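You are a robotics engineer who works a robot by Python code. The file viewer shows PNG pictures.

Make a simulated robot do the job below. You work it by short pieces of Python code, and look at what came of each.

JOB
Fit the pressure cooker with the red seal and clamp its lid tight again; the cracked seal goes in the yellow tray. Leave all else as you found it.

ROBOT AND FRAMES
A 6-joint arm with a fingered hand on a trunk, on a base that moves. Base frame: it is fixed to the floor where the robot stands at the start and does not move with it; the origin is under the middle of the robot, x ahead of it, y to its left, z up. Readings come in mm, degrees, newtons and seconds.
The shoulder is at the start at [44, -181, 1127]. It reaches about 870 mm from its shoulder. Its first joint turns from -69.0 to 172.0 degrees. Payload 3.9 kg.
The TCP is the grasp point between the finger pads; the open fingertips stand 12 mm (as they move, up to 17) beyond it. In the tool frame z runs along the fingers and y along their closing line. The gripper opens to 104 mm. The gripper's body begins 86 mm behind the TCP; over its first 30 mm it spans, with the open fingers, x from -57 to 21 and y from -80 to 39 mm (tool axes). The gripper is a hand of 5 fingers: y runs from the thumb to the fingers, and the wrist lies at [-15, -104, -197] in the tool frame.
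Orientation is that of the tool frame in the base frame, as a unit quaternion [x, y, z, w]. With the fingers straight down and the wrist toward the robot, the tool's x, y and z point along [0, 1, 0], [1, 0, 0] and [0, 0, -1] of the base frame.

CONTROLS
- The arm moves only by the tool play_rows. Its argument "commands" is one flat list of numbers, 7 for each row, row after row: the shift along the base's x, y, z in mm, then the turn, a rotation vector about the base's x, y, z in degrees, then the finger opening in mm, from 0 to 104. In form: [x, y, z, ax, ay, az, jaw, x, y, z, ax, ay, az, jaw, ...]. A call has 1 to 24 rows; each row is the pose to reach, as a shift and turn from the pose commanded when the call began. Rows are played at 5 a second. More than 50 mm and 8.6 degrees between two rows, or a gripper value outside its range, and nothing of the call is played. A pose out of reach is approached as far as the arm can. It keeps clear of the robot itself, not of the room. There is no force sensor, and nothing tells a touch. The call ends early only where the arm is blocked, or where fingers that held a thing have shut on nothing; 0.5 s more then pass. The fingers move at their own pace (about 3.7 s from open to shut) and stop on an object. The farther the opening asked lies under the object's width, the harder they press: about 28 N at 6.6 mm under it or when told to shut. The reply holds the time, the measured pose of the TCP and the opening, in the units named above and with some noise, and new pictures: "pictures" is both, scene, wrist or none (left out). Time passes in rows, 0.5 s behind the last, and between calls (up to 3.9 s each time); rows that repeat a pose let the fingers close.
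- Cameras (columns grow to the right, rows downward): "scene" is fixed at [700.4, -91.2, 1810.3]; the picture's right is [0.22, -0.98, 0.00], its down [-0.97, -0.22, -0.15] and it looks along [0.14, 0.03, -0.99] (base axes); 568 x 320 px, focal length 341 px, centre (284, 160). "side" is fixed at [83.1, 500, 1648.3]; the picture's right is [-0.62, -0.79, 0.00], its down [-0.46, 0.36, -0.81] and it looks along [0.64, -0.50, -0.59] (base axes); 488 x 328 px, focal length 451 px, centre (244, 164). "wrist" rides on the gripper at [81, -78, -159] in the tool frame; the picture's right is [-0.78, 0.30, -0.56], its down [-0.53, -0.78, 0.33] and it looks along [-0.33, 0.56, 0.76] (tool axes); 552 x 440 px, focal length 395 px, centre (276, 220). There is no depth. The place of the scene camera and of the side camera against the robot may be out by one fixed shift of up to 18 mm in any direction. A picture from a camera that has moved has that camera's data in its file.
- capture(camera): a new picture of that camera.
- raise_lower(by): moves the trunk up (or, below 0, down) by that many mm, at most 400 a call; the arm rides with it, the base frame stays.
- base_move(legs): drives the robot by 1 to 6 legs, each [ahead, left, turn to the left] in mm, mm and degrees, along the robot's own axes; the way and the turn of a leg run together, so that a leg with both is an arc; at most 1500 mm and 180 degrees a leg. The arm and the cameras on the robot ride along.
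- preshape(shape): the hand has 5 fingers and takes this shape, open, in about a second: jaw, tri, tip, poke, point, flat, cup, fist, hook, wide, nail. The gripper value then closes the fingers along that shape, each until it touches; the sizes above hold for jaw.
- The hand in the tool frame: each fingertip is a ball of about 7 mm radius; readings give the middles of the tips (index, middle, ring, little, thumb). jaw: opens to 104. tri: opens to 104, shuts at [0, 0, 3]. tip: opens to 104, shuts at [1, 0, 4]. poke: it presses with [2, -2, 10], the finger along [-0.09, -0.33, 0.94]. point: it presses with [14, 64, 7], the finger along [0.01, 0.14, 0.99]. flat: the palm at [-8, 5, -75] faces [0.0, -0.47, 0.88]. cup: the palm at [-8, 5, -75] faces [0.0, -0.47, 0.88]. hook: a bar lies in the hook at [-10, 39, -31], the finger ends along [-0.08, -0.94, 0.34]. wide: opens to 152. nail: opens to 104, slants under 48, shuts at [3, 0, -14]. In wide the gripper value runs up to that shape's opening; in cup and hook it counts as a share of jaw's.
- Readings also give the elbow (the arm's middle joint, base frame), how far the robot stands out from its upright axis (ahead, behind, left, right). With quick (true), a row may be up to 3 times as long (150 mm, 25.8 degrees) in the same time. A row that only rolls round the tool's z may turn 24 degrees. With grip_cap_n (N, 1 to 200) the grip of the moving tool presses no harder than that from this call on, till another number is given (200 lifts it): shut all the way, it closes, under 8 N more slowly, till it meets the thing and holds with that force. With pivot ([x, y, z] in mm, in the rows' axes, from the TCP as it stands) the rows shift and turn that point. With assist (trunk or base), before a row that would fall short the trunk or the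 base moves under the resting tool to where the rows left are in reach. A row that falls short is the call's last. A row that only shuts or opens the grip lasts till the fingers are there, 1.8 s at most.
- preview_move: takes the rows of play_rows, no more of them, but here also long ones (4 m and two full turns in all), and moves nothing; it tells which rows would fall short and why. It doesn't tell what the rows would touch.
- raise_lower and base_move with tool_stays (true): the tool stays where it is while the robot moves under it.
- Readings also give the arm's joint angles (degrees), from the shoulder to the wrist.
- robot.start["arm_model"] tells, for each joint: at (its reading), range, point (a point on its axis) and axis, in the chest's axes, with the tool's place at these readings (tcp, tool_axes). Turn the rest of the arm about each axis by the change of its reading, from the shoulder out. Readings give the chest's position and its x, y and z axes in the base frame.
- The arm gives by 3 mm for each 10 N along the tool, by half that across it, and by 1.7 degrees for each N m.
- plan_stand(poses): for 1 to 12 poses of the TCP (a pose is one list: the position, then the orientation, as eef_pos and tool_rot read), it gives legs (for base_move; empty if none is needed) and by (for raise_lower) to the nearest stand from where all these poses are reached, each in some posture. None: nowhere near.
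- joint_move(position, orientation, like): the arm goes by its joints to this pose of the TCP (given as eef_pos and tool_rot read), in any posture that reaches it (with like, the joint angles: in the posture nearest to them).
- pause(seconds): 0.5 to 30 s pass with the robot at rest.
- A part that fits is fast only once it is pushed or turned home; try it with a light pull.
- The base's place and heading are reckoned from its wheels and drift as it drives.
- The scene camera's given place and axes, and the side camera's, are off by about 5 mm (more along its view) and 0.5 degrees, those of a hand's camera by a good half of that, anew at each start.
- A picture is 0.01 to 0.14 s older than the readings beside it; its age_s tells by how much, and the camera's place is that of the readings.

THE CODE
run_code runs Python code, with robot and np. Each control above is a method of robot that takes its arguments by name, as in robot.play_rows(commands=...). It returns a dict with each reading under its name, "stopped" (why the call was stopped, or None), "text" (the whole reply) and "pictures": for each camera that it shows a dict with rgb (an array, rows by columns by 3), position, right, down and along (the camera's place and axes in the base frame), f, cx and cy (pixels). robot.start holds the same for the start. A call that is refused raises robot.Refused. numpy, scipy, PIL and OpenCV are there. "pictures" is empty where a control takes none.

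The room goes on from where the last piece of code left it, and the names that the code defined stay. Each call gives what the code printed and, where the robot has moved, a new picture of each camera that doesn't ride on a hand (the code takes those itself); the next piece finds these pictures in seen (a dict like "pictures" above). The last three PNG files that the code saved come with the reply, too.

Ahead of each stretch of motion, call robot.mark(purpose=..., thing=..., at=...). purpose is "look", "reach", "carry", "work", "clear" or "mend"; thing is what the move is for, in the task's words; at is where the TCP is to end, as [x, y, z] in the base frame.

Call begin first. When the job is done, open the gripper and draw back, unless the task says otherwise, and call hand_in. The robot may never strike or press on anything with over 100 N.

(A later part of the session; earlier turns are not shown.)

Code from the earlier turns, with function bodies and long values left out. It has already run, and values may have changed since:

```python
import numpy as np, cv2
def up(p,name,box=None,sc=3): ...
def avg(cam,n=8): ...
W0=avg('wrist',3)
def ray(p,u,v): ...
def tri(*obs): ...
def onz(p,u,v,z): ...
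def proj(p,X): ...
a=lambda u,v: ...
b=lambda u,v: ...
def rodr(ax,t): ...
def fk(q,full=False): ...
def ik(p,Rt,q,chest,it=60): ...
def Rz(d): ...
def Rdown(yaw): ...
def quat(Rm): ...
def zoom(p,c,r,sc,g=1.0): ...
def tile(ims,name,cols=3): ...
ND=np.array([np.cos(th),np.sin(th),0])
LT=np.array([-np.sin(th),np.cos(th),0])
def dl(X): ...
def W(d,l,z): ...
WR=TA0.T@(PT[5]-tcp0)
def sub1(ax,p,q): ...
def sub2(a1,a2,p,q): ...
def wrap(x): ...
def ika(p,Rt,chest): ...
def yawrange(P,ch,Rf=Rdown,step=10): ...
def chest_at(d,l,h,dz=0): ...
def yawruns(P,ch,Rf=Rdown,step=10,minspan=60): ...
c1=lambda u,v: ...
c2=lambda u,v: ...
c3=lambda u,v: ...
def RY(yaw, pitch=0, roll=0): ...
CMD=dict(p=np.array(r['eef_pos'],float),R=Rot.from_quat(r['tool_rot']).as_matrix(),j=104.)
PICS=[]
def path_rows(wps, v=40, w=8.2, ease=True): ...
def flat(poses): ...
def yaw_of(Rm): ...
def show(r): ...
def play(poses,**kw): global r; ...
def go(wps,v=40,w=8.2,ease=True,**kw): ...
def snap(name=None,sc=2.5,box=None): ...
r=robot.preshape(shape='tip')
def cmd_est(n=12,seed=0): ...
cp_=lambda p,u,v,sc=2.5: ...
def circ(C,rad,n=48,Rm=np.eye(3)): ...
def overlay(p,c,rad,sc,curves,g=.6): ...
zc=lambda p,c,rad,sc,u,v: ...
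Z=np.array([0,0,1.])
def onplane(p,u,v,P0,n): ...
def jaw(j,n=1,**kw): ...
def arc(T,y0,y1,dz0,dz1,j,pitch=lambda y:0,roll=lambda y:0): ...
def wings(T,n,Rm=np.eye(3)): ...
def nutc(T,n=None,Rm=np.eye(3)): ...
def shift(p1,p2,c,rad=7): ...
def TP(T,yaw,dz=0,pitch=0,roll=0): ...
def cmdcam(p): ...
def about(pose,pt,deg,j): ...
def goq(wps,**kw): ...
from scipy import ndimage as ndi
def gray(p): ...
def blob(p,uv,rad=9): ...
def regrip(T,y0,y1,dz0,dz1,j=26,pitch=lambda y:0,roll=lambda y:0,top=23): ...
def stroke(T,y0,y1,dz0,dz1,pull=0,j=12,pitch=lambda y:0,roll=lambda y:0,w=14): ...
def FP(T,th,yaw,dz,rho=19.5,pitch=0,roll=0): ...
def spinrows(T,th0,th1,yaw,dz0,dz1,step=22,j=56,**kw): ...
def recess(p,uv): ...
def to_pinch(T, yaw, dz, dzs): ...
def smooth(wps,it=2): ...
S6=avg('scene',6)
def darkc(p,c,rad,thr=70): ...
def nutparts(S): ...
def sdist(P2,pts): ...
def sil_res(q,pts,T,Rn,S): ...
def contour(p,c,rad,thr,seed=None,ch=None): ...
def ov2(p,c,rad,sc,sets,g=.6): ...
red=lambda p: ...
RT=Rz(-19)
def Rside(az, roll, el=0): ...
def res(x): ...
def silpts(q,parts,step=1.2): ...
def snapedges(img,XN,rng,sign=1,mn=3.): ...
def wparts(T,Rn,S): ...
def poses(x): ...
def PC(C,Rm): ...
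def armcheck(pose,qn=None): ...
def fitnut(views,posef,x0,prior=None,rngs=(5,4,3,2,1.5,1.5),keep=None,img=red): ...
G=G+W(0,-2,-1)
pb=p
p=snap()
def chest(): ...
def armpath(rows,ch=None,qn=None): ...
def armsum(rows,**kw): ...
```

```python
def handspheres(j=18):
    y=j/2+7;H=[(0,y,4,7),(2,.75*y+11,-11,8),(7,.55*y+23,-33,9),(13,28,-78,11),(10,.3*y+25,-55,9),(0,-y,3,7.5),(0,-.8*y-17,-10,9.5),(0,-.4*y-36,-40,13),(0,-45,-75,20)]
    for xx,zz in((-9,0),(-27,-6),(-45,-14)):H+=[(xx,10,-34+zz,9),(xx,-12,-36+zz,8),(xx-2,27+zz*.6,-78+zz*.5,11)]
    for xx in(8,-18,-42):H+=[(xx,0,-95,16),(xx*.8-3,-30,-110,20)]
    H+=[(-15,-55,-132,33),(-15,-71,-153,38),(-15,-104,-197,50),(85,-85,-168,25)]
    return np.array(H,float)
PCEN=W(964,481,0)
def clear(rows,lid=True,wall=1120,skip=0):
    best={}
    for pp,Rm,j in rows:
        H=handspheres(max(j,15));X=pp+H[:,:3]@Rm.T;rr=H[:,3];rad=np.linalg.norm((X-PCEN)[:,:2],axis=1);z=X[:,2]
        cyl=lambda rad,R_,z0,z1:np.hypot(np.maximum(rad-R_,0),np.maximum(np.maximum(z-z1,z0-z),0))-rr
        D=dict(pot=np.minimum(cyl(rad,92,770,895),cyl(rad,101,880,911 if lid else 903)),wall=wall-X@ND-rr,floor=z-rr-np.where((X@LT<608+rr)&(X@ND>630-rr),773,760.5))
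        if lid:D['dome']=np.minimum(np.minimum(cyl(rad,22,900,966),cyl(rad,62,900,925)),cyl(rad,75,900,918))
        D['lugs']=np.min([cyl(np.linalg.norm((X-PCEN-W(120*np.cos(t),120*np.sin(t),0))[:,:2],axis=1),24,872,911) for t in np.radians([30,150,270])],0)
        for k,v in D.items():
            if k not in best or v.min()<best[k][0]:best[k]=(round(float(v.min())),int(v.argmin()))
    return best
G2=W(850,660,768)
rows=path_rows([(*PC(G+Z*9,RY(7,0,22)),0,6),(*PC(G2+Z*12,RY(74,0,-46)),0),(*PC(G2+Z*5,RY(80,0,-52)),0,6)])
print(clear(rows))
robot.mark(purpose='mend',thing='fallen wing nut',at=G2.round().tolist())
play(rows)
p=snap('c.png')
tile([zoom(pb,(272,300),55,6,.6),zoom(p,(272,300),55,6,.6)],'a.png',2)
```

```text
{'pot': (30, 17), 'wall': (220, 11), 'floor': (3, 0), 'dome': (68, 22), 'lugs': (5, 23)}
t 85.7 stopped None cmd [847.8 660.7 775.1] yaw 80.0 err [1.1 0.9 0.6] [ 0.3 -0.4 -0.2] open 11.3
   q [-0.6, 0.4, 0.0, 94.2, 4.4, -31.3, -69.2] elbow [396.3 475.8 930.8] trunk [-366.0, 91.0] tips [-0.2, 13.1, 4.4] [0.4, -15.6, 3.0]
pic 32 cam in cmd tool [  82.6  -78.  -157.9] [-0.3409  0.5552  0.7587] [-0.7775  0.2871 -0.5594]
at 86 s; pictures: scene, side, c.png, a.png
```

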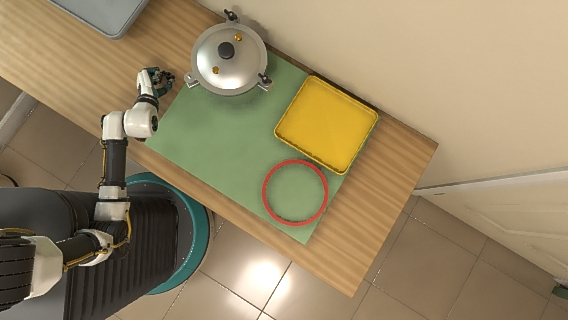

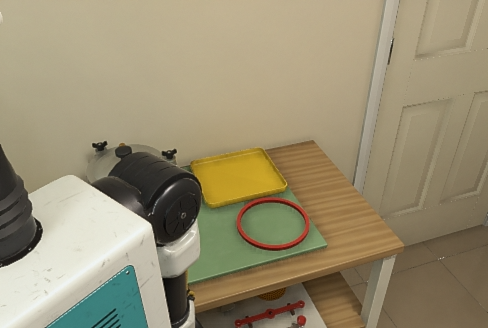

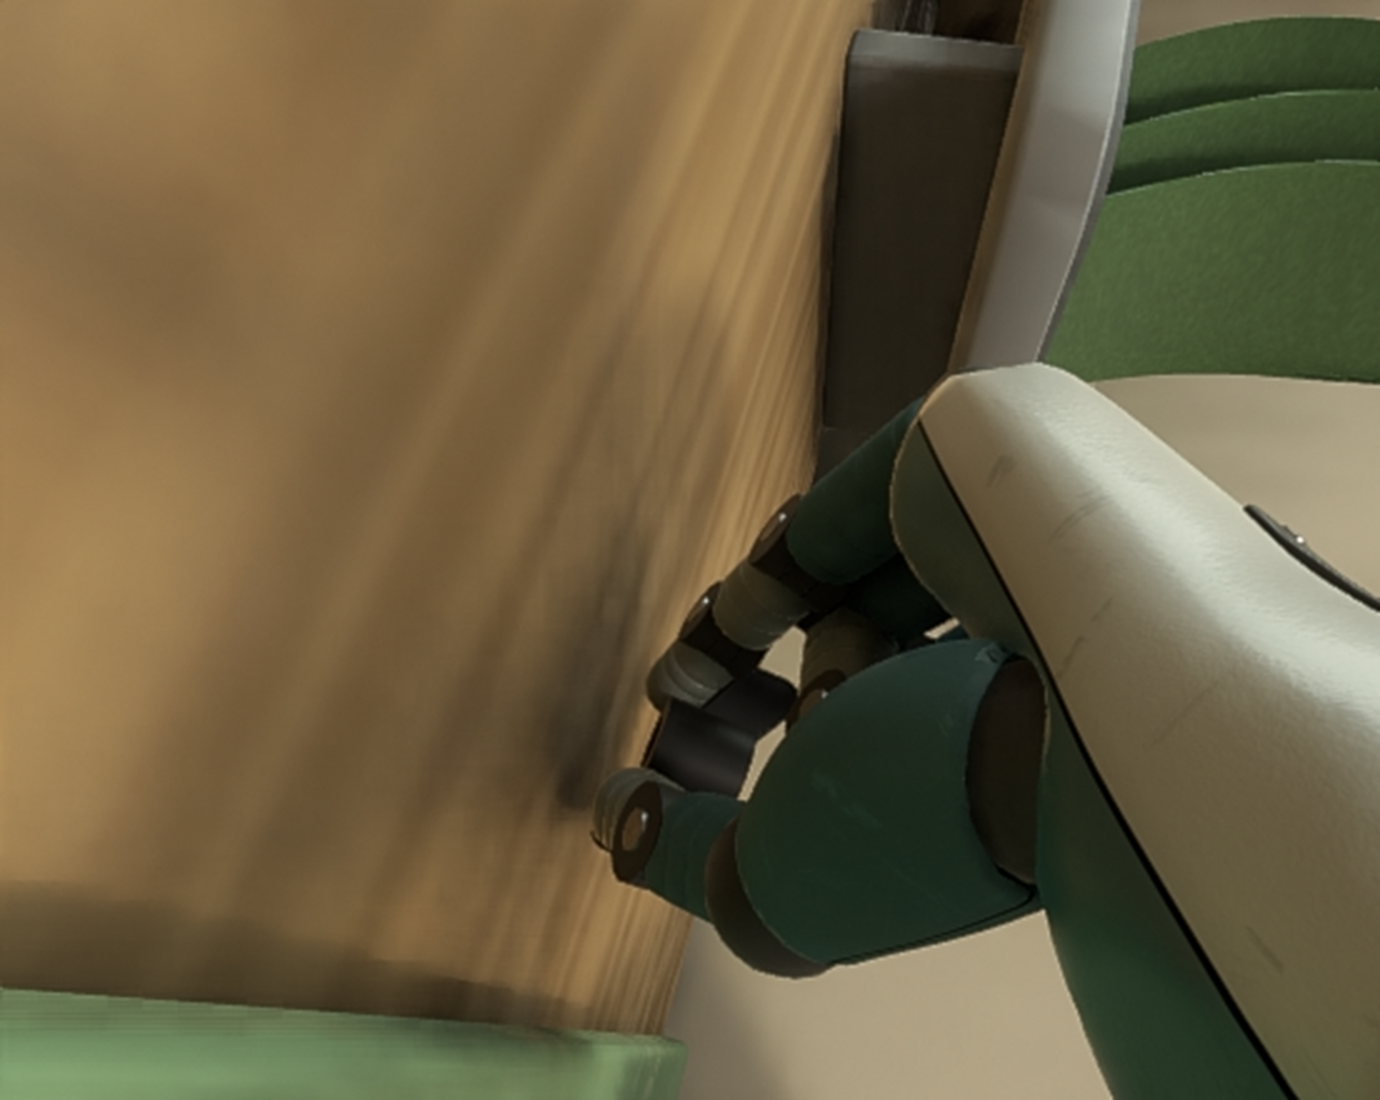

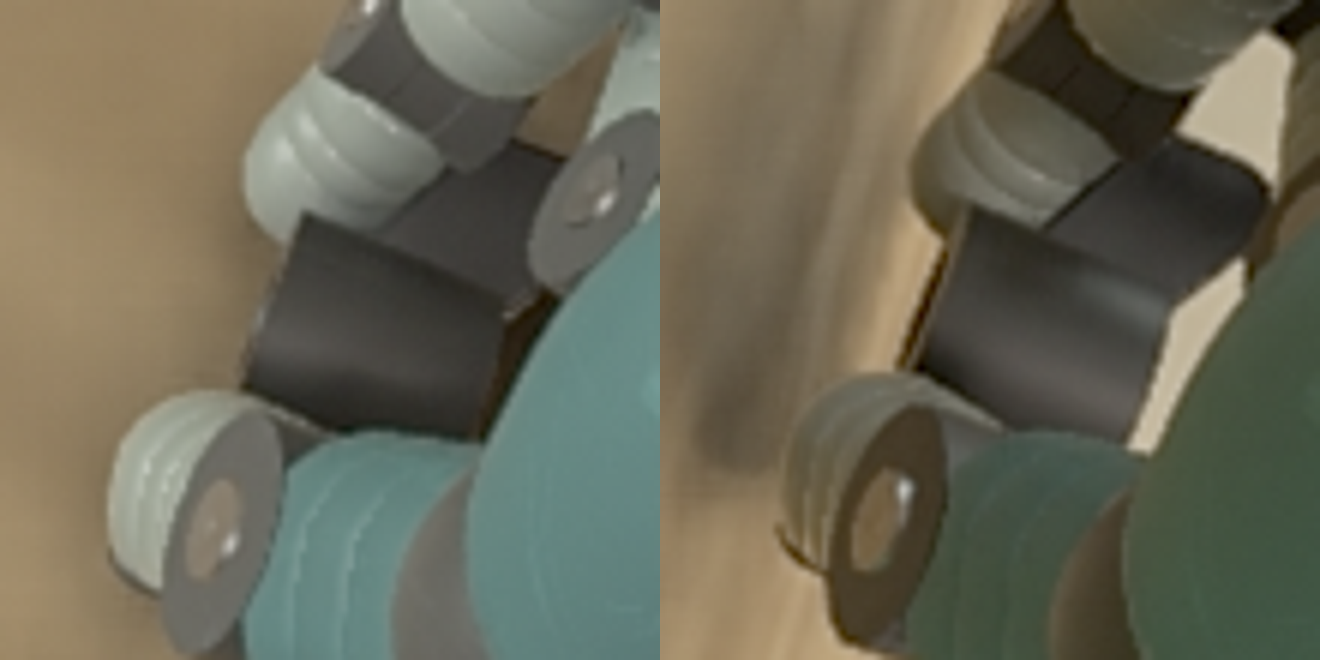

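```python
for v in(cmdcam(p),p):print([dl(onplane(*cp_(v,*uv),W(1108,0,0),ND)) for uv in((690,920),(665,1030))],dl(onplane(*cp_(v,686,1042),W(1087,0,0),ND)))
go([(*PC(G2-Z*1,RY(80,0,-52)),0)],v=3)
p=snap();i1=zoom(p,(262,300),60,6,.6)
play([(CMD['p'],CMD['R'],j) for j in(18,22,26,30,36,46)])
p=snap('c.png')
tile([i1,zoom(p,(262,300),60,6,.6)],'a.png',2)
```

```text
[array([1108. ,  650. ,  756.2]), array([1108. ,  606.5,  758.5])] [1087.   605.2  770. ]
[array([1108. ,  648.4,  756.2]), array([1108. ,  605. ,  758.1])] [1087.   603.7  769.5]
t 86.6 stopped None cmd [847.8 660.7 769.1] yaw 80.0 err [-0.2  1.4  0.3] [ 0.5 -0.4 -0.2] open 11.3
   q [-0.6, 0.3, 0.0, 93.2, 4.4, -30.2, -69.3] elbow [391.8 479.6 929.2] trunk [-366.0, 91.0] tips [-0.2, 13.1, 4.4] [0.2, -15.1, 3.1]
pic 33 cam in cmd tool [  83.   -77.4 -158.9] [-0.3438  0.5555  0.7571] [-0.7762  0.2858 -0.5621]
t 89.0 stopped None cmd [847.8 660.7 769.1] yaw 80.0 err [-0.7  1.3 -0.2] [ 0.2 -0.3 -0.1] open 50.0
   q [-0.6, 0.3, 0.0, 93.2, 4.2, -30.4, -69.3] elbow [391.8 479.6 929.2] trunk [-366.0, 91.0] tips [-0.5, 30.1, 3.9] [0.1, -36.6, 3.2]
pic 34 cam in cmd tool [  83.3  -77.5 -159. ] [-0.3403  0.5555  0.7586] [-0.7763  0.2892 -0.56  ]
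at 89 s; pictures: scene, side, c.png, a.png
```

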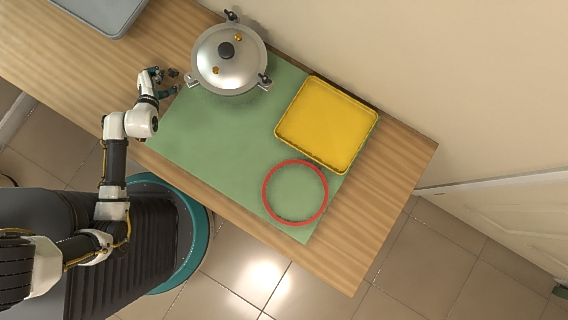

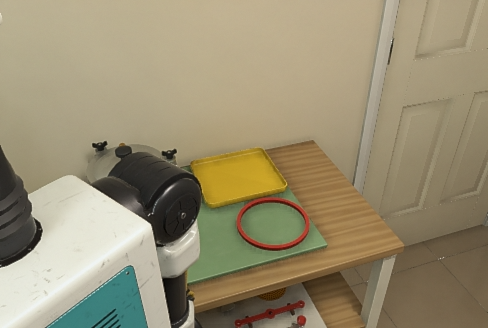

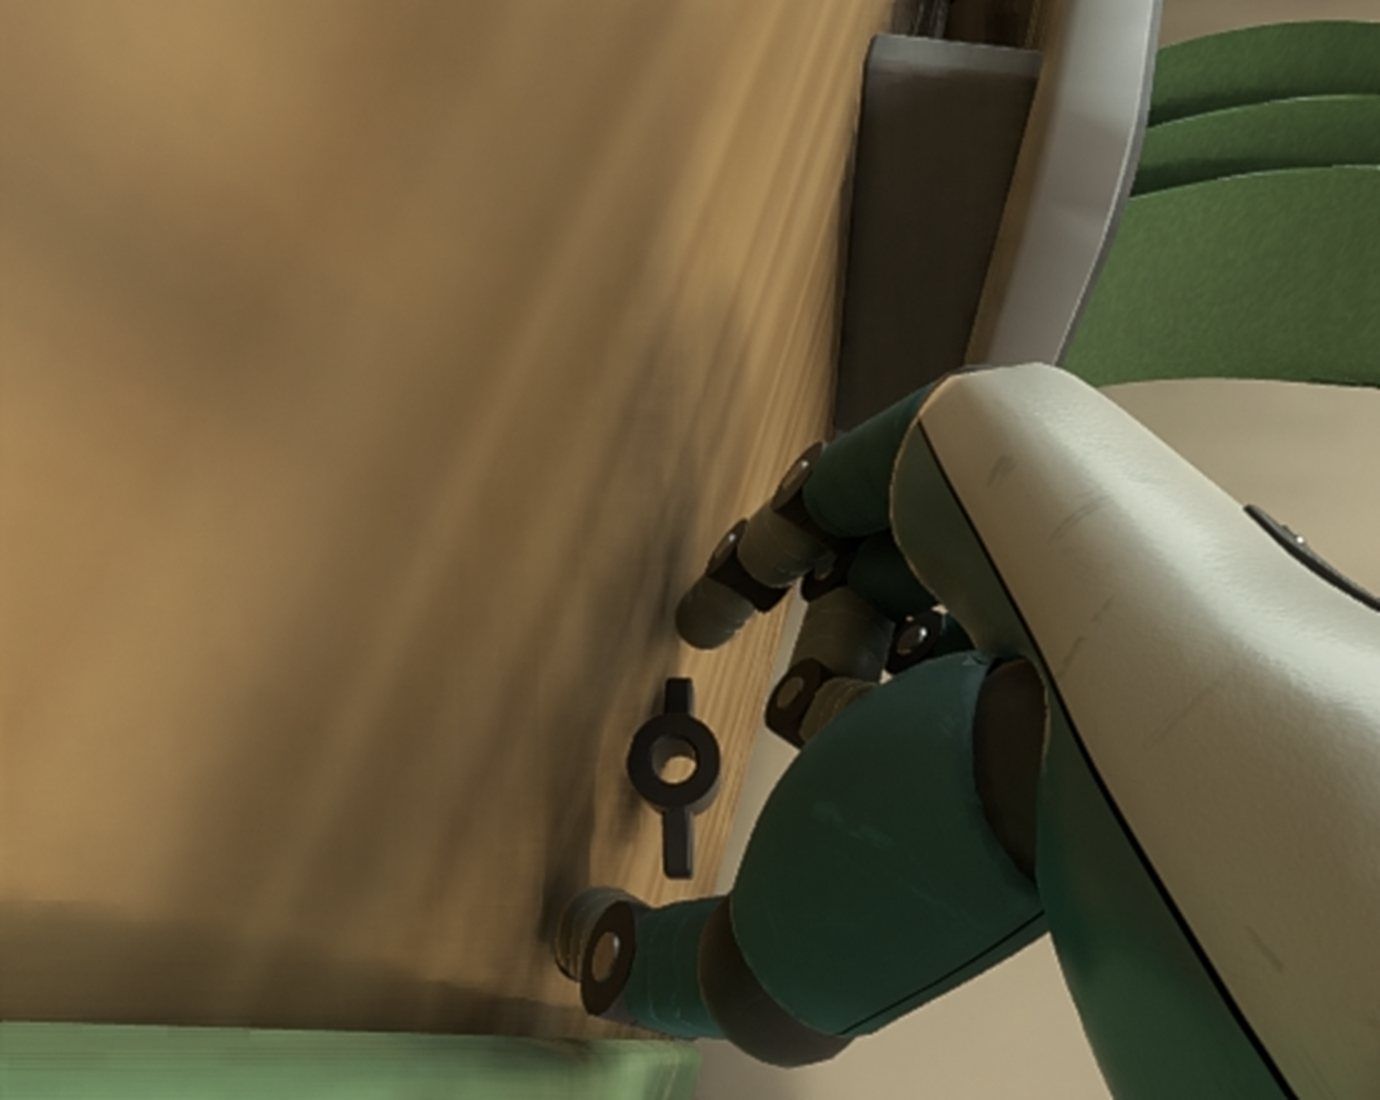

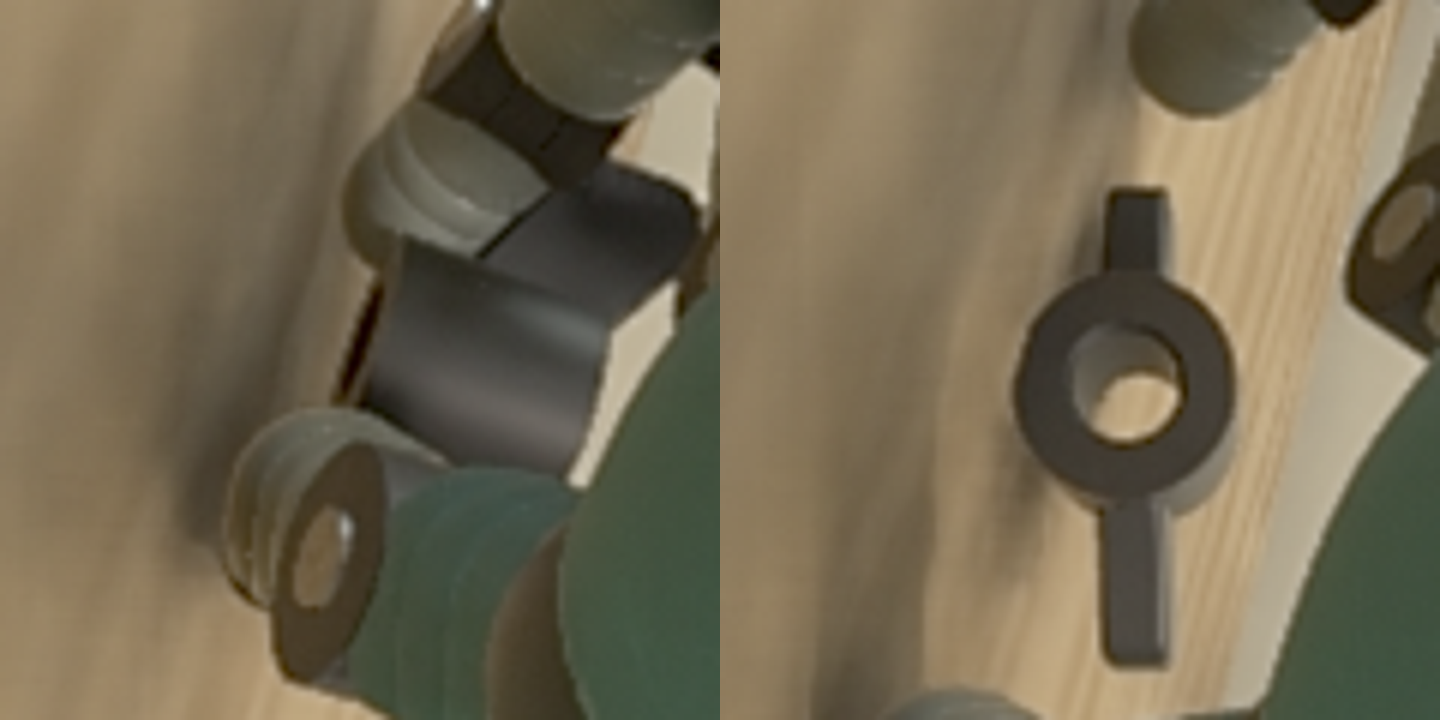

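```python
p=snap();q3=cmdcam(p)
o_,d_=ray(*cp_(q3,673,760));Bs=o_+d_*(395*18.9/(221/6))/(d_@q3['along']);print(dl(Bs))
x3,ims=fitnut([q3],lambda x,i:(W(*x[:3]),Rside(*x[3:6])),[*dl(Bs+W(18,4,-.8)),12,-16,-2.4],prior=[.01,.01,.01,.02,.1,.3]);tile(ims,'b.png',1)
TL=W(*x3[:3]);az=x3[3];ax_=W(np.cos(np.radians(az)),np.sin(np.radians(az)),0)
IDX70=np.array([.5,42,4.2])
def IP(C,Rm):return C-Rm@IDX70,Rm
rows=path_rows(smooth([(CMD['p']+Z*35,CMD['R'],70,16),(*IP(TL+ax_*22+Z*28,RY(az+8,0,6)),70,30)]),w=14)
print(clear(rows),armsum(rows))
robot.mark(purpose='mend',thing='fallen wing nut',at=rows[-1][0].round().tolist())
play(rows,quick=True)
p=snap('c.png');q4=cmdcam(p)
x4,ims=fitnut([q3,q4],lambda x,i:(W(*x[:3])+(W(*x[6:9]) if i==0 else 0),Rside(*x[3:6])),[*x3,0,0,0],prior=[.01,.01,.01,.02,.1,.3,1,1,1],rngs=(8,6,5,4,3,2,1.5,1.5));tile(ims,'a.png',2)
```

```text
pic 35 cam in cmd tool [  83.3  -77.5 -159. ] [-0.3403  0.5555  0.7586] [-0.7763  0.2892 -0.56  ]
[860.9 658.9 767.3]
fit [878.2, 661.7, 765.8, 9.5, -13.9, -5.5] n [150] med 0.13
{'pot': (30, 17), 'wall': (208, 2), 'floor': (0, 6), 'dome': (59, 17), 'lugs': (14, 23)} maxerr 0.0 q [14, 7, 0, 90, 3, -66, 16] elbow [480. 486. 949.] fore [740. 640. 988.] wrist [771. 587. 992.] minq5 32
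t 91.7 stopped None cmd [860.1 651.8 797.9] yaw 17.5 err [ 1.2  1.5 -1.2] [ 0.1  0.  -0.2] open 71.6
   q [13.3, 6.9, 0.0, 91.5, 2.6, -66.1, 16.7] elbow [480.2 487.3 950.1] trunk [-366.0, 91.0] tips [0.1, 41.9, 4.2] [0.2, -43.1, 3.1]
pic 36 cam in cmd tool [  80.2  -78.2 -157.8] [-0.3359  0.5556  0.7607] [-0.7779  0.2917 -0.5566]
fit [873.9, 659.9, 766.9, 2.2, -15.7, -1.5, 3.1, -0.9, 0.5] n [165, 184] med 0.11
at 92 s; pictures: scene, side, b.png, c.png, a.png
```

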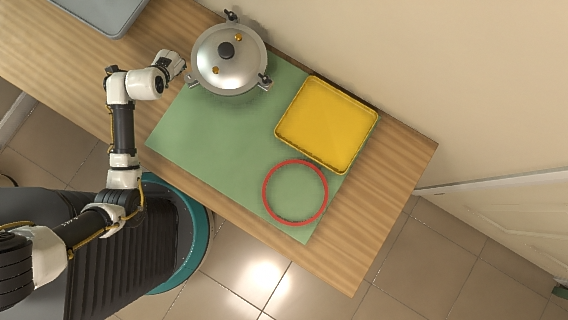

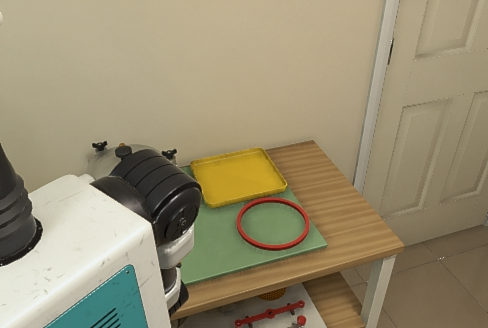

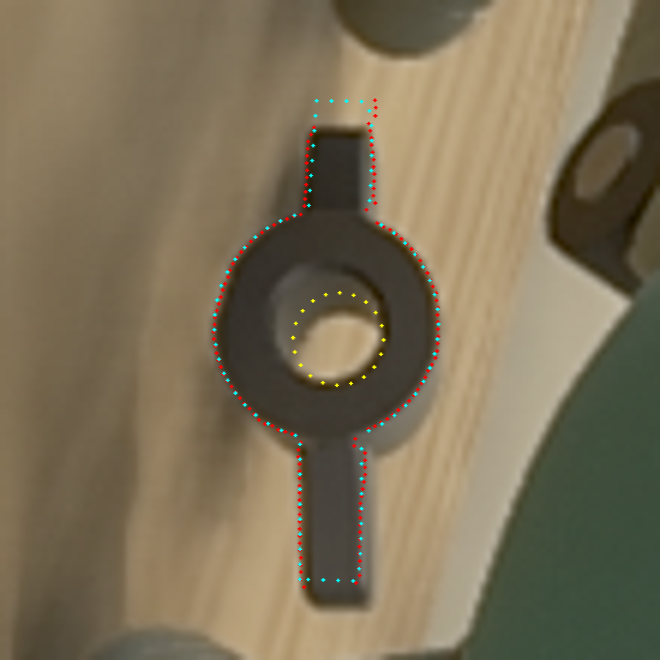

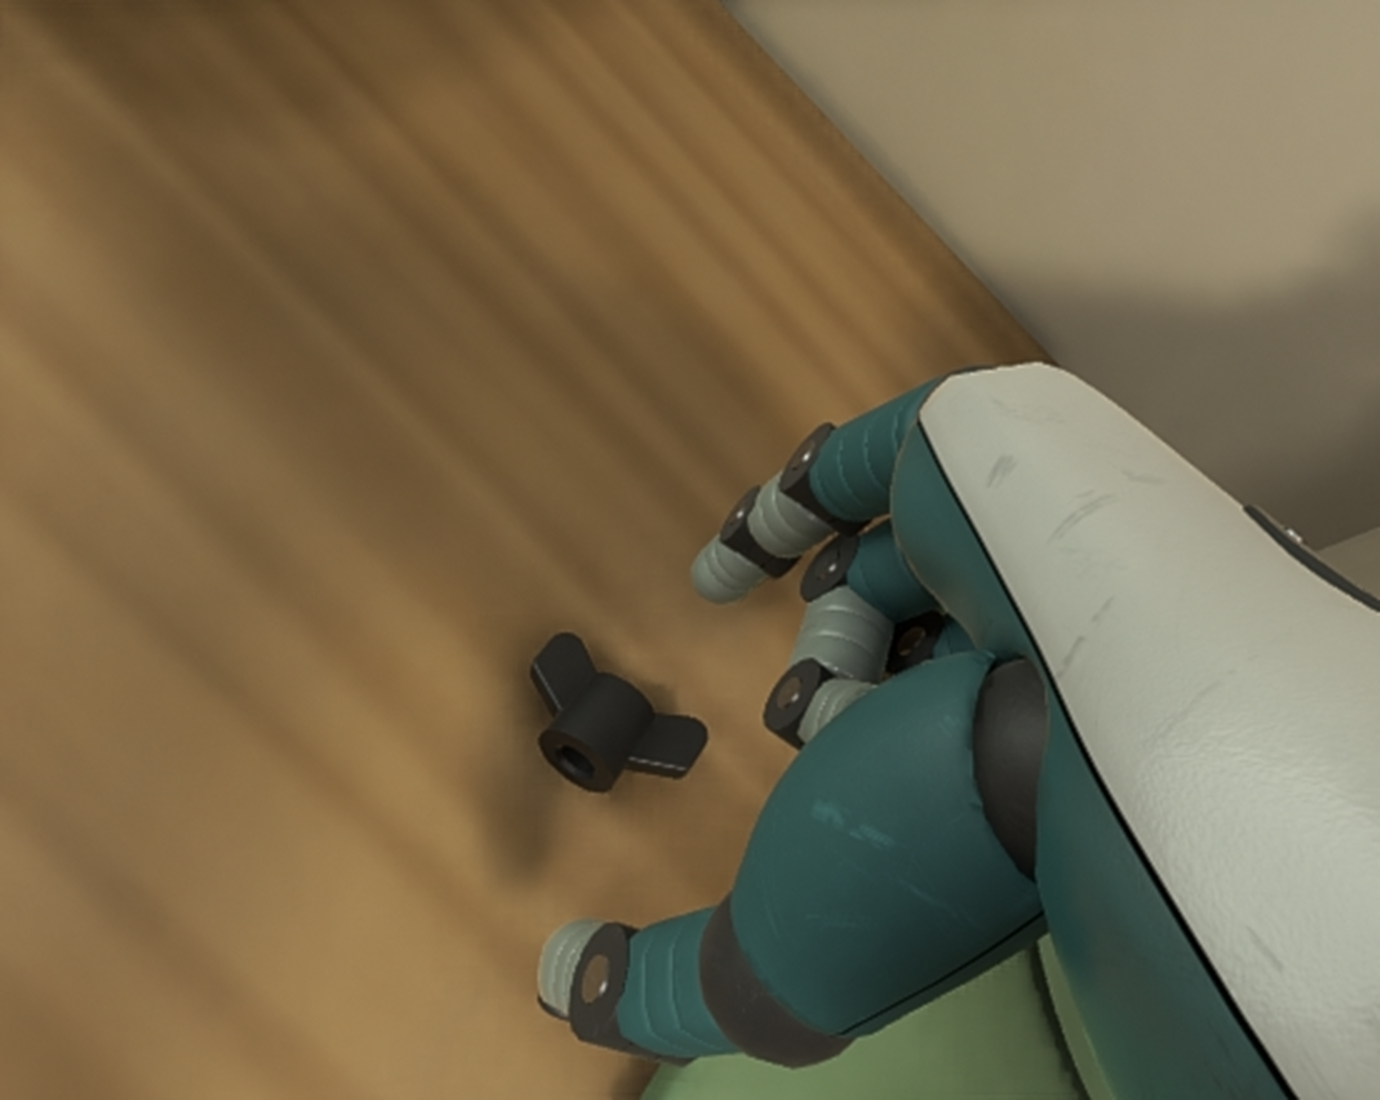

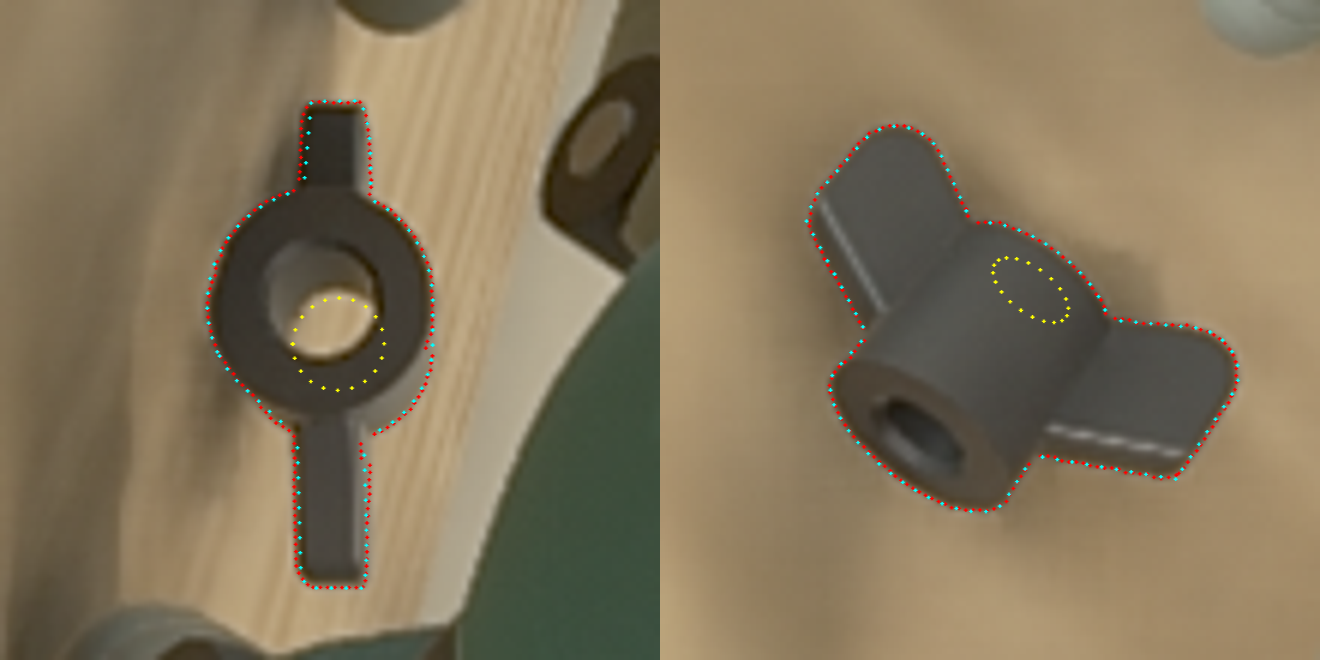

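```python
TZ=758.3;MZ=770.5
TL=W(*x4[:3]);az=x4[3];ax_=W(np.cos(np.radians(az)),np.sin(np.radians(az)),0);PV=TL-ax_*18.8;PV[2]=TZ;PV=PV-LT*.5
Rm=RY(14,0,6)
f=lambda u,v,sp:(*IP(PV+ax_*u+Z*v,Rm),70,sp)
go([f(36,14,12),f(31,8.6,5),f(21.4,8.6,4)])
p=snap();i1=zoom(p,(280,255),55,6,.6)
go([f(u,v,3.2) for u,v in((18,13.2),(14.2,16.9),(10.4,20),(6.5,22.5),(2.4,24.3),(-2,25.6))])
p=snap('c.png')
tile([i1,zoom(p,(270,265),55,6,.6)],'a.png',2)
```

```text
t 93.5 stopped None cmd [835.9 648.4 771. ] yaw 14.0 err [0.3 0.2 0.3] [ 0.1  0.  -0.3] open 71.6
   q [8.7, 4.4, 0.0, 92.3, -2.3, -62.8, 20.9] elbow [451.8 485.1 940. ] trunk [-366.0, 91.0] tips [0.1, 41.9, 4.2] [0.2, -43.1, 3.1]
pic 37 cam in cmd tool [  81.   -79.  -159.7] [-0.3356  0.5531  0.7625] [-0.7806  0.2898 -0.5538]
t 96.2 stopped None cmd [812.6 647.5 788. ] yaw 14.0 err [ 0.6  1.  -0.2] [ 0.  -0.  -0.3] open 71.8
   q [5.6, 2.8, 0.0, 99.3, -3.8, -66.7, 20.7] elbow [430.8 483.9 936.7] trunk [-366.0, 91.0] tips [0.1, 41.9, 4.2] [0.2, -43.1, 3.1]
pic 38 cam in cmd tool [  80.8  -77.8 -158.3] [-0.3348  0.5542  0.7621] [-0.7796  0.2914 -0.5543]
at 96 s; pictures: scene, side, c.png, a.png
```

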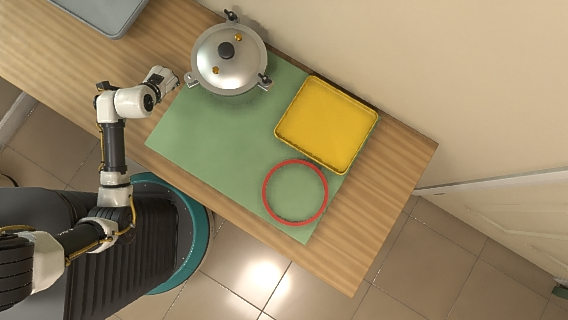

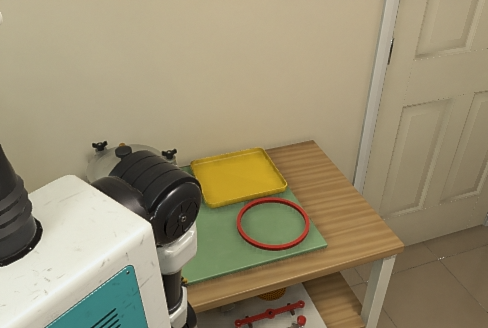

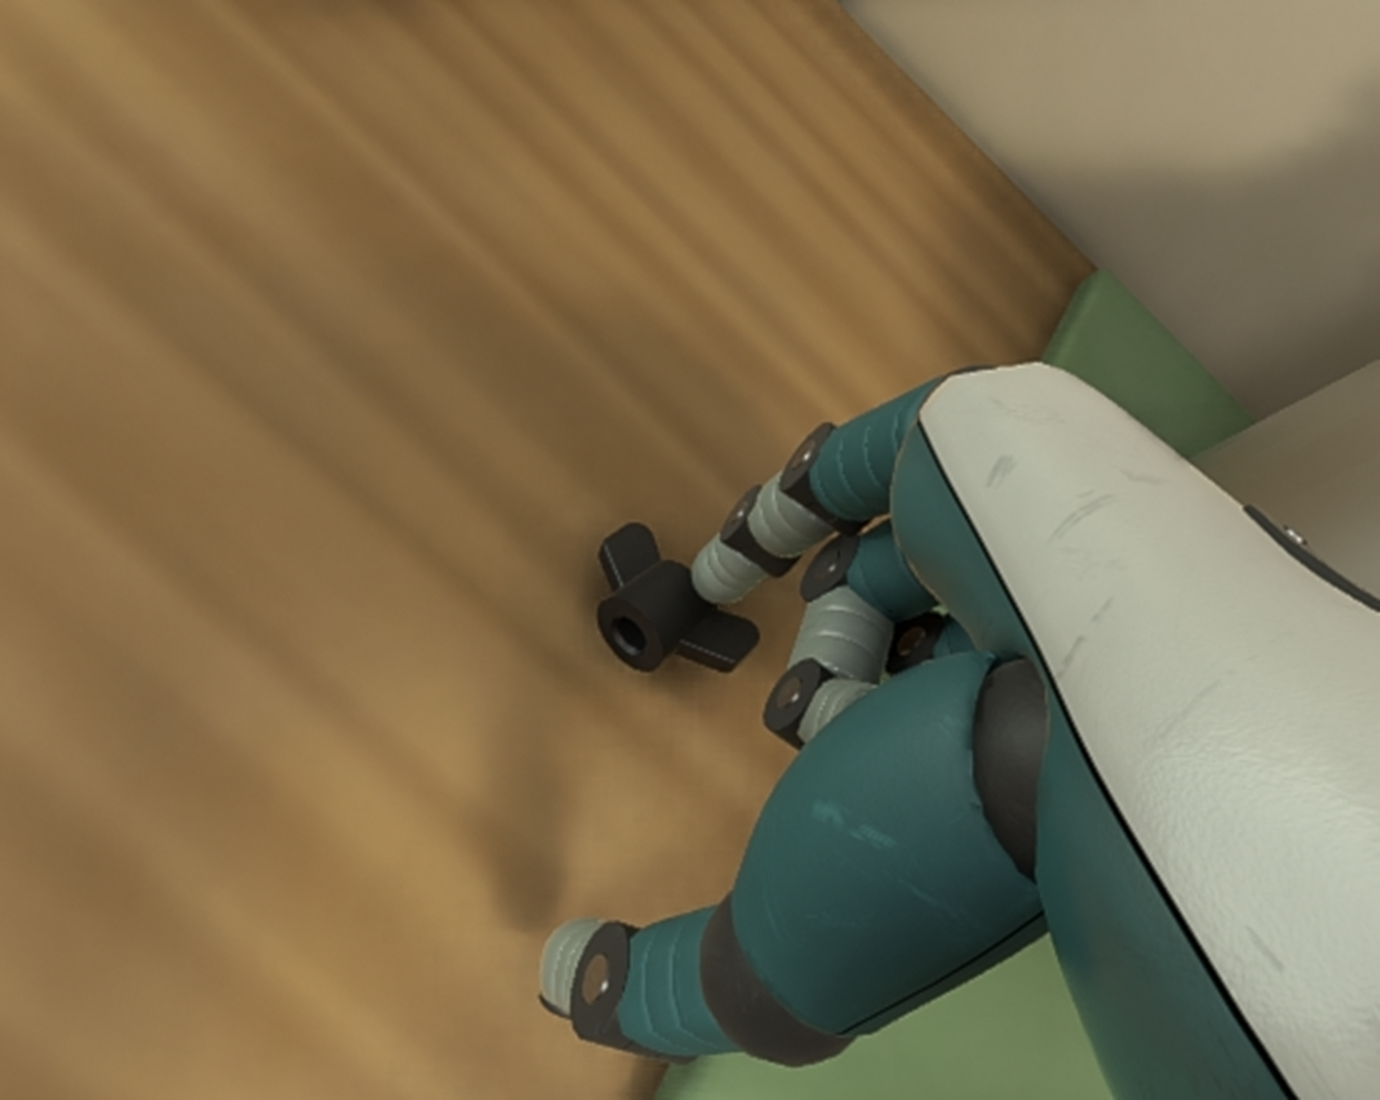

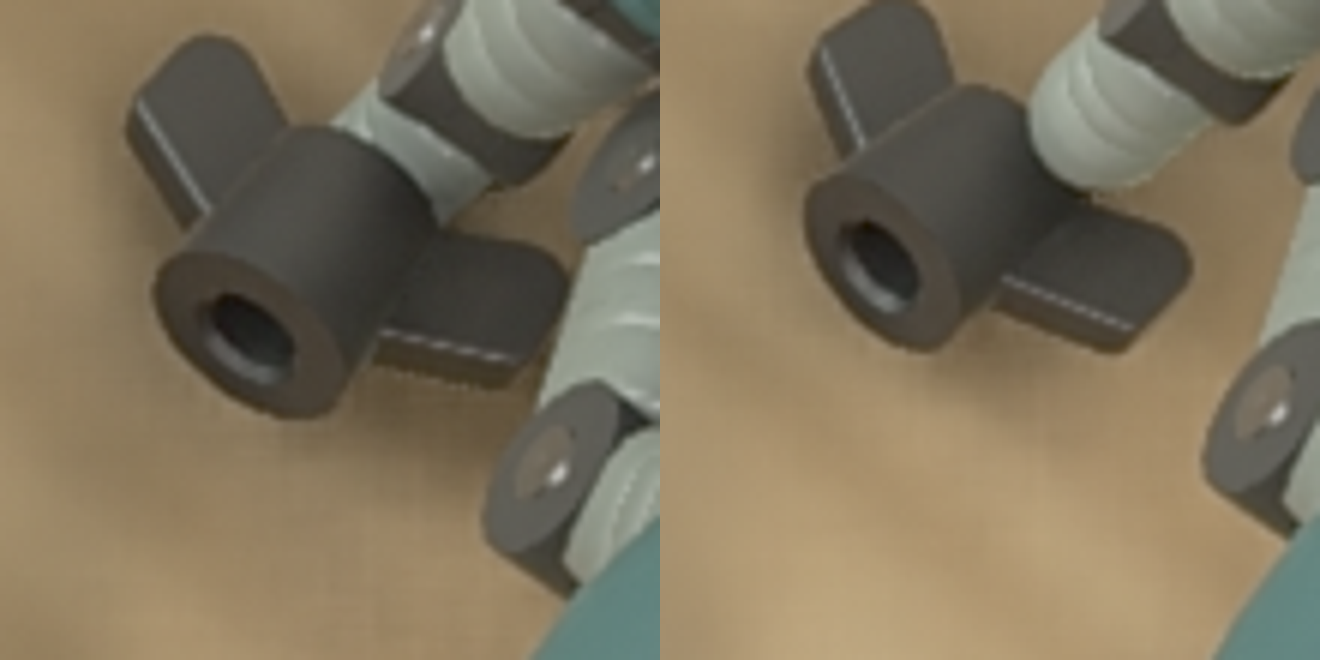

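```python
p=snap();q5=cmdcam(p)
xB,ims=fitnut([q5],lambda x,i:(W(*x[:3]),Rside(*x[3:6])),[857,659.5,766.9,2,-15.7,-2.4],prior=[.01,.01,3,.02,.1,.3],rngs=(10,8,6,5,4,3,2,1.5,1.5));tile(ims,'a.png',1)
def hor(obs):
    o,d=ray(*obs);return o[:2],d[:2]/np.linalg.norm(d[:2])
for o1 in((W0,160+1280/8-.5,220+287/8-.5),(W0,160+900/8-.5,220+441/8-.5)):
    for o2 in(cp_(cmdcam(PICS[2]),1378,450),cp_(cmdcam(PICS[1]),1378,547)):
        (a1,d1),(a2,d2)=hor(o1),hor(o2);t=np.linalg.solve(np.c_[d1,-d2],a2-a1);print('wall',dl(np.r_[a1+d1*t[0],0]))
obsA=[(cmdcam(PICS[i]),*(np.array(uv)/2.5-.5)) for i,uv in{16:(886,149),15:(930,127),21:(868,130),25:(929,324)}.items()]
print([dl(onz(*o,929)) for o in obsA])
S7=avg('scene',6)
def stud_sc(S_,c):
    g=gray(S_)[c[1]-2:c[1]+3,c[0]-2:c[0]+3];return g.round()
A=W(1066,540,929);C=W(961,360.8,929)
def seq(poses):
    old=dict(CMD);rows=path_rows(poses);return rows
for ro,pi in((0,0),(-15,0),(-25,0),(-35,0),(-25,10)):
    rows=seq([(W(830,640,990),RY(20),25),(*TP(A,50,40,pi,ro),25)]+[(*TP(A,y,3.5,pi,ro),25) for y in(50,60,70,84)])
    print('A',ro,pi,armsum(rows),clear(rows[-5:]))
for y,pi in((-30,0),(-30,10),(-15,10),(0,10)):
    rows=seq([(W(830,640,990),RY(20),56),(*FP(A,0,y,30,pitch=pi),56)])+spinrows(A,0,360,y,0,0,pitch=pi,rho=20.5)
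    print('Aspin',y,pi,armsum(rows),clear(rows[-17:]))
for y,pi,ro in((-30,0,0),(0,0,0),(-15,0,0)):
    rows=seq([(W(830,640,990),RY(20),30),(*TP(A,y,40,pi,ro),30),(*TP(A,y,3,pi,ro),30)])
    print('Apinch',y,armsum(rows),clear(rows[-1:]))
rows=seq([(W(830,640,990),RY(20),25)]+[(*TP(C,y,3.5),25) for y in(40,60,70,84)]);print('C',armsum(rows),clear(rows[-5:]))
for y in(80,50,20):
    rows=seq([(W(830,640,990),RY(20),56),(*FP(C,0,y,30),56)])+spinrows(C,0,360,y,0,0,rho=20.5);print('Cspin',y,armsum(rows),clear(rows[-17:]))
```

```text
pic 39 cam in cmd tool [  80.8  -77.8 -158.3] [-0.3348  0.5542  0.7621] [-0.7796  0.2914 -0.5543]
fit [853.0, 660.3, 766.8, -11.8, -15.2, -1.8] n [173] med 0.1
wall [1118.6 -368.8    0. ]
wall [1119.2 -369.1    0. ]
wall [1118.5 -368.2    0. ]
wall [1119.  -368.4    0. ]
[array([1069.4,  538.8,  929. ]), array([1067.8,  541.6,  929. ]), array([1067.7,  539.9,  929. ]), array([1067.4,  538.7,  929. ])]
A 0 0 maxerr 81.0 q [77, 27, 0, 10, 41, -85, -89] elbow [ 702.  493. 1217.] fore [1002.  512. 1173.] wrist [1004.  461. 1139.] minq5 63 {'pot': (8, 5), 'wall': (-8, 17), 'floor': (146, 0), 'dome': (17, 6), 'lugs': (8, 0)}
A -15 0 maxerr 18.2 q [63, 29, 0, 32, 47, -77, -86] elbow [ 687.  471. 1153.] fore [ 990.  498. 1160.] wrist [1000.  448. 1126.] minq5 67 {'pot': (8, 5), 'wall': (13, 15), 'floor': (146, 0), 'dome': (15, 6), 'lugs': (8, 0)}
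A -25 0 maxerr 0.0 q [54, 31, 0, 45, 50, -70, -85] elbow [ 670.  453. 1114.] fore [ 970.  495. 1146.] wrist [ 985.  444. 1114.] minq5 63 {'pot': (8, 5), 'wall': (23, 15), 'floor': (146, 0), 'dome': (14, 6), 'lugs': (8, 0)}
A -35 0 maxerr 0.0 q [42, 32, 0, 62, 50, -63, -83] elbow [ 640.  428. 1070.] fore [ 931.  498. 1125.] wrist [ 953.  447. 1099.] minq5 57 {'pot': (8, 5), 'wall': (33, 15), 'floor': (146, 0), 'dome': (13, 6), 'lugs': (8, 0)}
A -25 10 maxerr 0.0 q [52, 34, 0, 44, 64, -67, -89] elbow [ 666.  430. 1112.] fore [ 969.  457. 1134.] wrist [ 981.  413. 1094.] minq5 54 {'pot': (5, 5), 'wall': (26, 15), 'floor': (143, 5), 'dome': (9, 6), 'lugs': (5, 5)}
Aspin -30 0 maxerr 0.0 q [56, 14, 0, 39, -21, -72, 54] elbow [ 654.  547. 1103.] fore [ 942.  648. 1099.] wrist [ 958.  596. 1129.] minq5 70 {'pot': (10, 0), 'wall': (15, 2), 'floor': (148, 0), 'dome': (5, 5), 'lugs': (10, 0)}
Aspin -30 10 maxerr 0.0 q [49, 12, 0, 47, -31, -67, 59] elbow [ 632.  545. 1067.] fore [ 914.  658. 1063.] wrist [ 929.  613. 1102.] minq5 67 {'pot': (-2, 5), 'wall': (21, 2), 'floor': (136, 5), 'dome': (-1, 5), 'lugs': (10, 0)}
Aspin -15 10 maxerr 0.0 q [42, 17, 0, 59, -17, -64, 42] elbow [ 619.  510. 1042.] fore [ 901.  621. 1072.] wrist [ 916.  570. 1102.] minq5 64 {'pot': (-2, 5), 'wall': (22, 2), 'floor': (136, 5), 'dome': (-8, 5), 'lugs': (10, 0)}
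Aspin 0 10 maxerr 0.0 q [38, 22, 0, 66, -1, -61, 25] elbow [ 615.  474. 1035.] fore [ 896.  580. 1083.] wrist [ 914.  524. 1102.] minq5 61 {'pot': (-2, 5), 'wall': (24, 2), 'floor': (136, 5), 'dome': (-8, 5), 'lugs': (10, 0)}
Apinch -30 maxerr 0.0 q [58, 16, 0, 34, -20, -68, 53] elbow [ 662.  540. 1114.] fore [ 952.  630. 1097.] wrist [ 968.  579. 1126.] minq5 68 {'pot': (9, 5), 'wall': (11, 2), 'floor': (145, 0), 'dome': (27, 5), 'lugs': (7, 0)}
Apinch 0 maxerr 0.0 q [51, 21, 0, 49, 3, -65, 19] elbow [ 654.  501. 1088.] fore [ 946.  583. 1114.] wrist [ 962.  525. 1126.] minq5 65 {'pot': (8, 5), 'wall': (10, 2), 'floor': (145, 0), 'dome': (16, 6), 'lugs': (7, 0)}
Apinch -15 maxerr 0.0 q [53, 19, 0, 44, -10, -67, 36] elbow [ 655.  520. 1094.] fore [ 946.  608. 1105.] wrist [ 961.  552. 1126.] minq5 67 {'pot': (8, 5), 'wall': (9, 2), 'floor': (145, 0), 'dome': (21, 6), 'lugs': (7, 0)}
C maxerr 0.0 q [56, 48, 0, 32, 63, -96, -88] elbow [ 670.  362. 1160.] fore [ 969.  305. 1164.] wrist [ 965.  256. 1127.] minq5 59 {'pot': (8, 0), 'wall': (97, 17), 'floor': (146, 0), 'dome': (20, 0), 'lugs': (8, 0)}
Cspin 80 maxerr 33.3 q [64, 48, 0, 19, 56, -95, -94] elbow [ 681.  369. 1190.] fore [ 973.  287. 1167.] wrist [ 962.  239. 1130.] minq5 69 {'pot': (10, 0), 'wall': (84, 17), 'floor': (148, 0), 'dome': (20, 0), 'lugs': (10, 0)}
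Cspin 50 maxerr 0.0 q [18, 64, 0, 70, 83, -68, -40] elbow [ 587.  254. 1131.] fore [ 888.  298. 1153.] wrist [ 904.  244. 1129.] minq5 46 {'pot': (10, 0), 'wall': (102, 17), 'floor': (148, 0), 'dome': (20, 0), 'lugs': (10, 0)}
Cspin 20 maxerr 68.0 q [-4, 72, 0, 91, 62, -49, 16] elbow [ 553.  213. 1156.] fore [ 823.  349. 1119.] wrist [ 856.  298. 1129.] minq5 38 {'pot': (10, 0), 'wall': (125, 2), 'floor': (148, 0), 'dome': (20, 0), 'lugs': (10, 0)}
at 96 s; pictures: a.png
```

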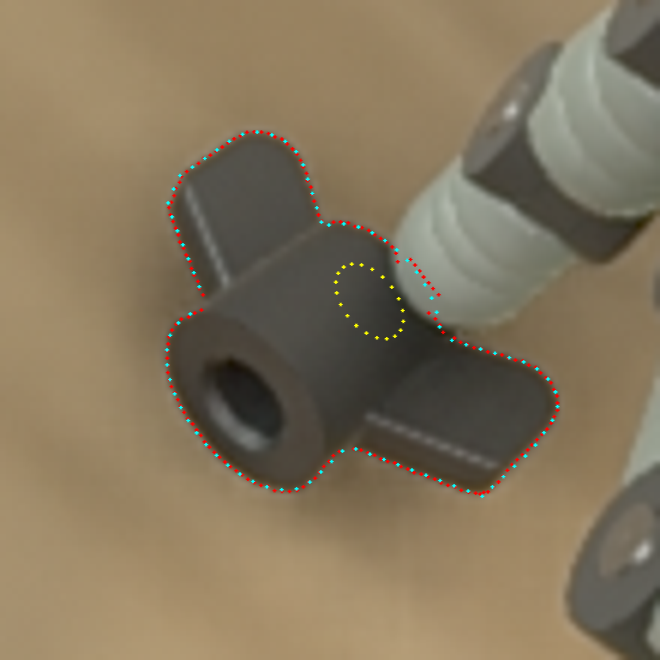

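```python
A=W(1066.5,540,929)
robot.mark(purpose='reach',thing='far wing nut',at=TP(A,48,7,0,-22)[0].round().tolist())
rows=path_rows(smooth([(CMD['p']+Z*60,CMD['R'],70,25),(W(880,645,985),RY(30,0,-4),25,48),(*TP(A,46,55,0,-22),25,44),(*TP(A,46,28,0,-22),25,18)]))
print(clear(rows),armsum(rows))
play(rows,grip_cap_n=200)
p=snap('c.png')
def locate(p,T0,n0,zfix=True,rngs=(8,6,5,4,3,2,1.5,1.5)):
    v=cmdcam(p)
    x,ims=fitnut([v],lambda x,i:(W(*x[:3]),RT@Rz(x[3])),[*dl(T0),n0],prior=[.02,.02,30 if zfix else .05,.05],rngs=rngs,keep=nothand)
    print('   by reported camera',dl(onz(p,*proj(v,W(*x[:3])),x[2])))
    return x,ims
def handmask(p):
    im=np.asarray(p['rgb'],float);m=(im[...,2]>im[...,0]*1.25+3)&(im[...,1]>im[...,0]*1.25+3)
    return ndi.binary_dilation(ndi.binary_opening(m,iterations=1),iterations=4)
def nothand(v,XN,i):
    m=handmask(v);return ~m[np.clip(XN[:,1].round().astype(int),0,439),np.clip(XN[:,0].round().astype(int),0,551)]
xA,ims=locate(p,A,-1);tile(ims,'a.png',1)
```

```text
{'pot': (33, 5), 'wall': (21, 15), 'floor': (28, 0), 'dome': (34, 5), 'lugs': (24, 17)} maxerr 0.0 q [47, 24, 0, 61, 18, -66, -34] elbow [ 647.  478. 1074.] fore [ 930.  565. 1143.] wrist [ 950.  507. 1142.] minq5 66
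t 100.0 stopped None cmd [1066.1  540.8  954. ] yaw 46.0 err [ 1.3  0.1 -0.4] [ 0.1 -0.1 -0.3] open 23.5
   q [46.0, 24.4, 0.0, 63.2, 17.7, -67.1, -33.2] elbow [ 644.8  475.1 1070.5] trunk [-366.0, 91.0] tips [0.1, 19.2, 3.4] [-1.3, -21.5, 2.8]
pic 40 cam in cmd tool [  82.9  -77.1 -158.7] [-0.3349  0.5558  0.761 ] [-0.7795  0.2903 -0.555 ]
fit [1065.9, 536.8, 929.0, -1.2] n [179] med 0.29
   by reported camera [1064.   538.9  929. ]
at 100 s; pictures: scene, side, c.png, a.png
```

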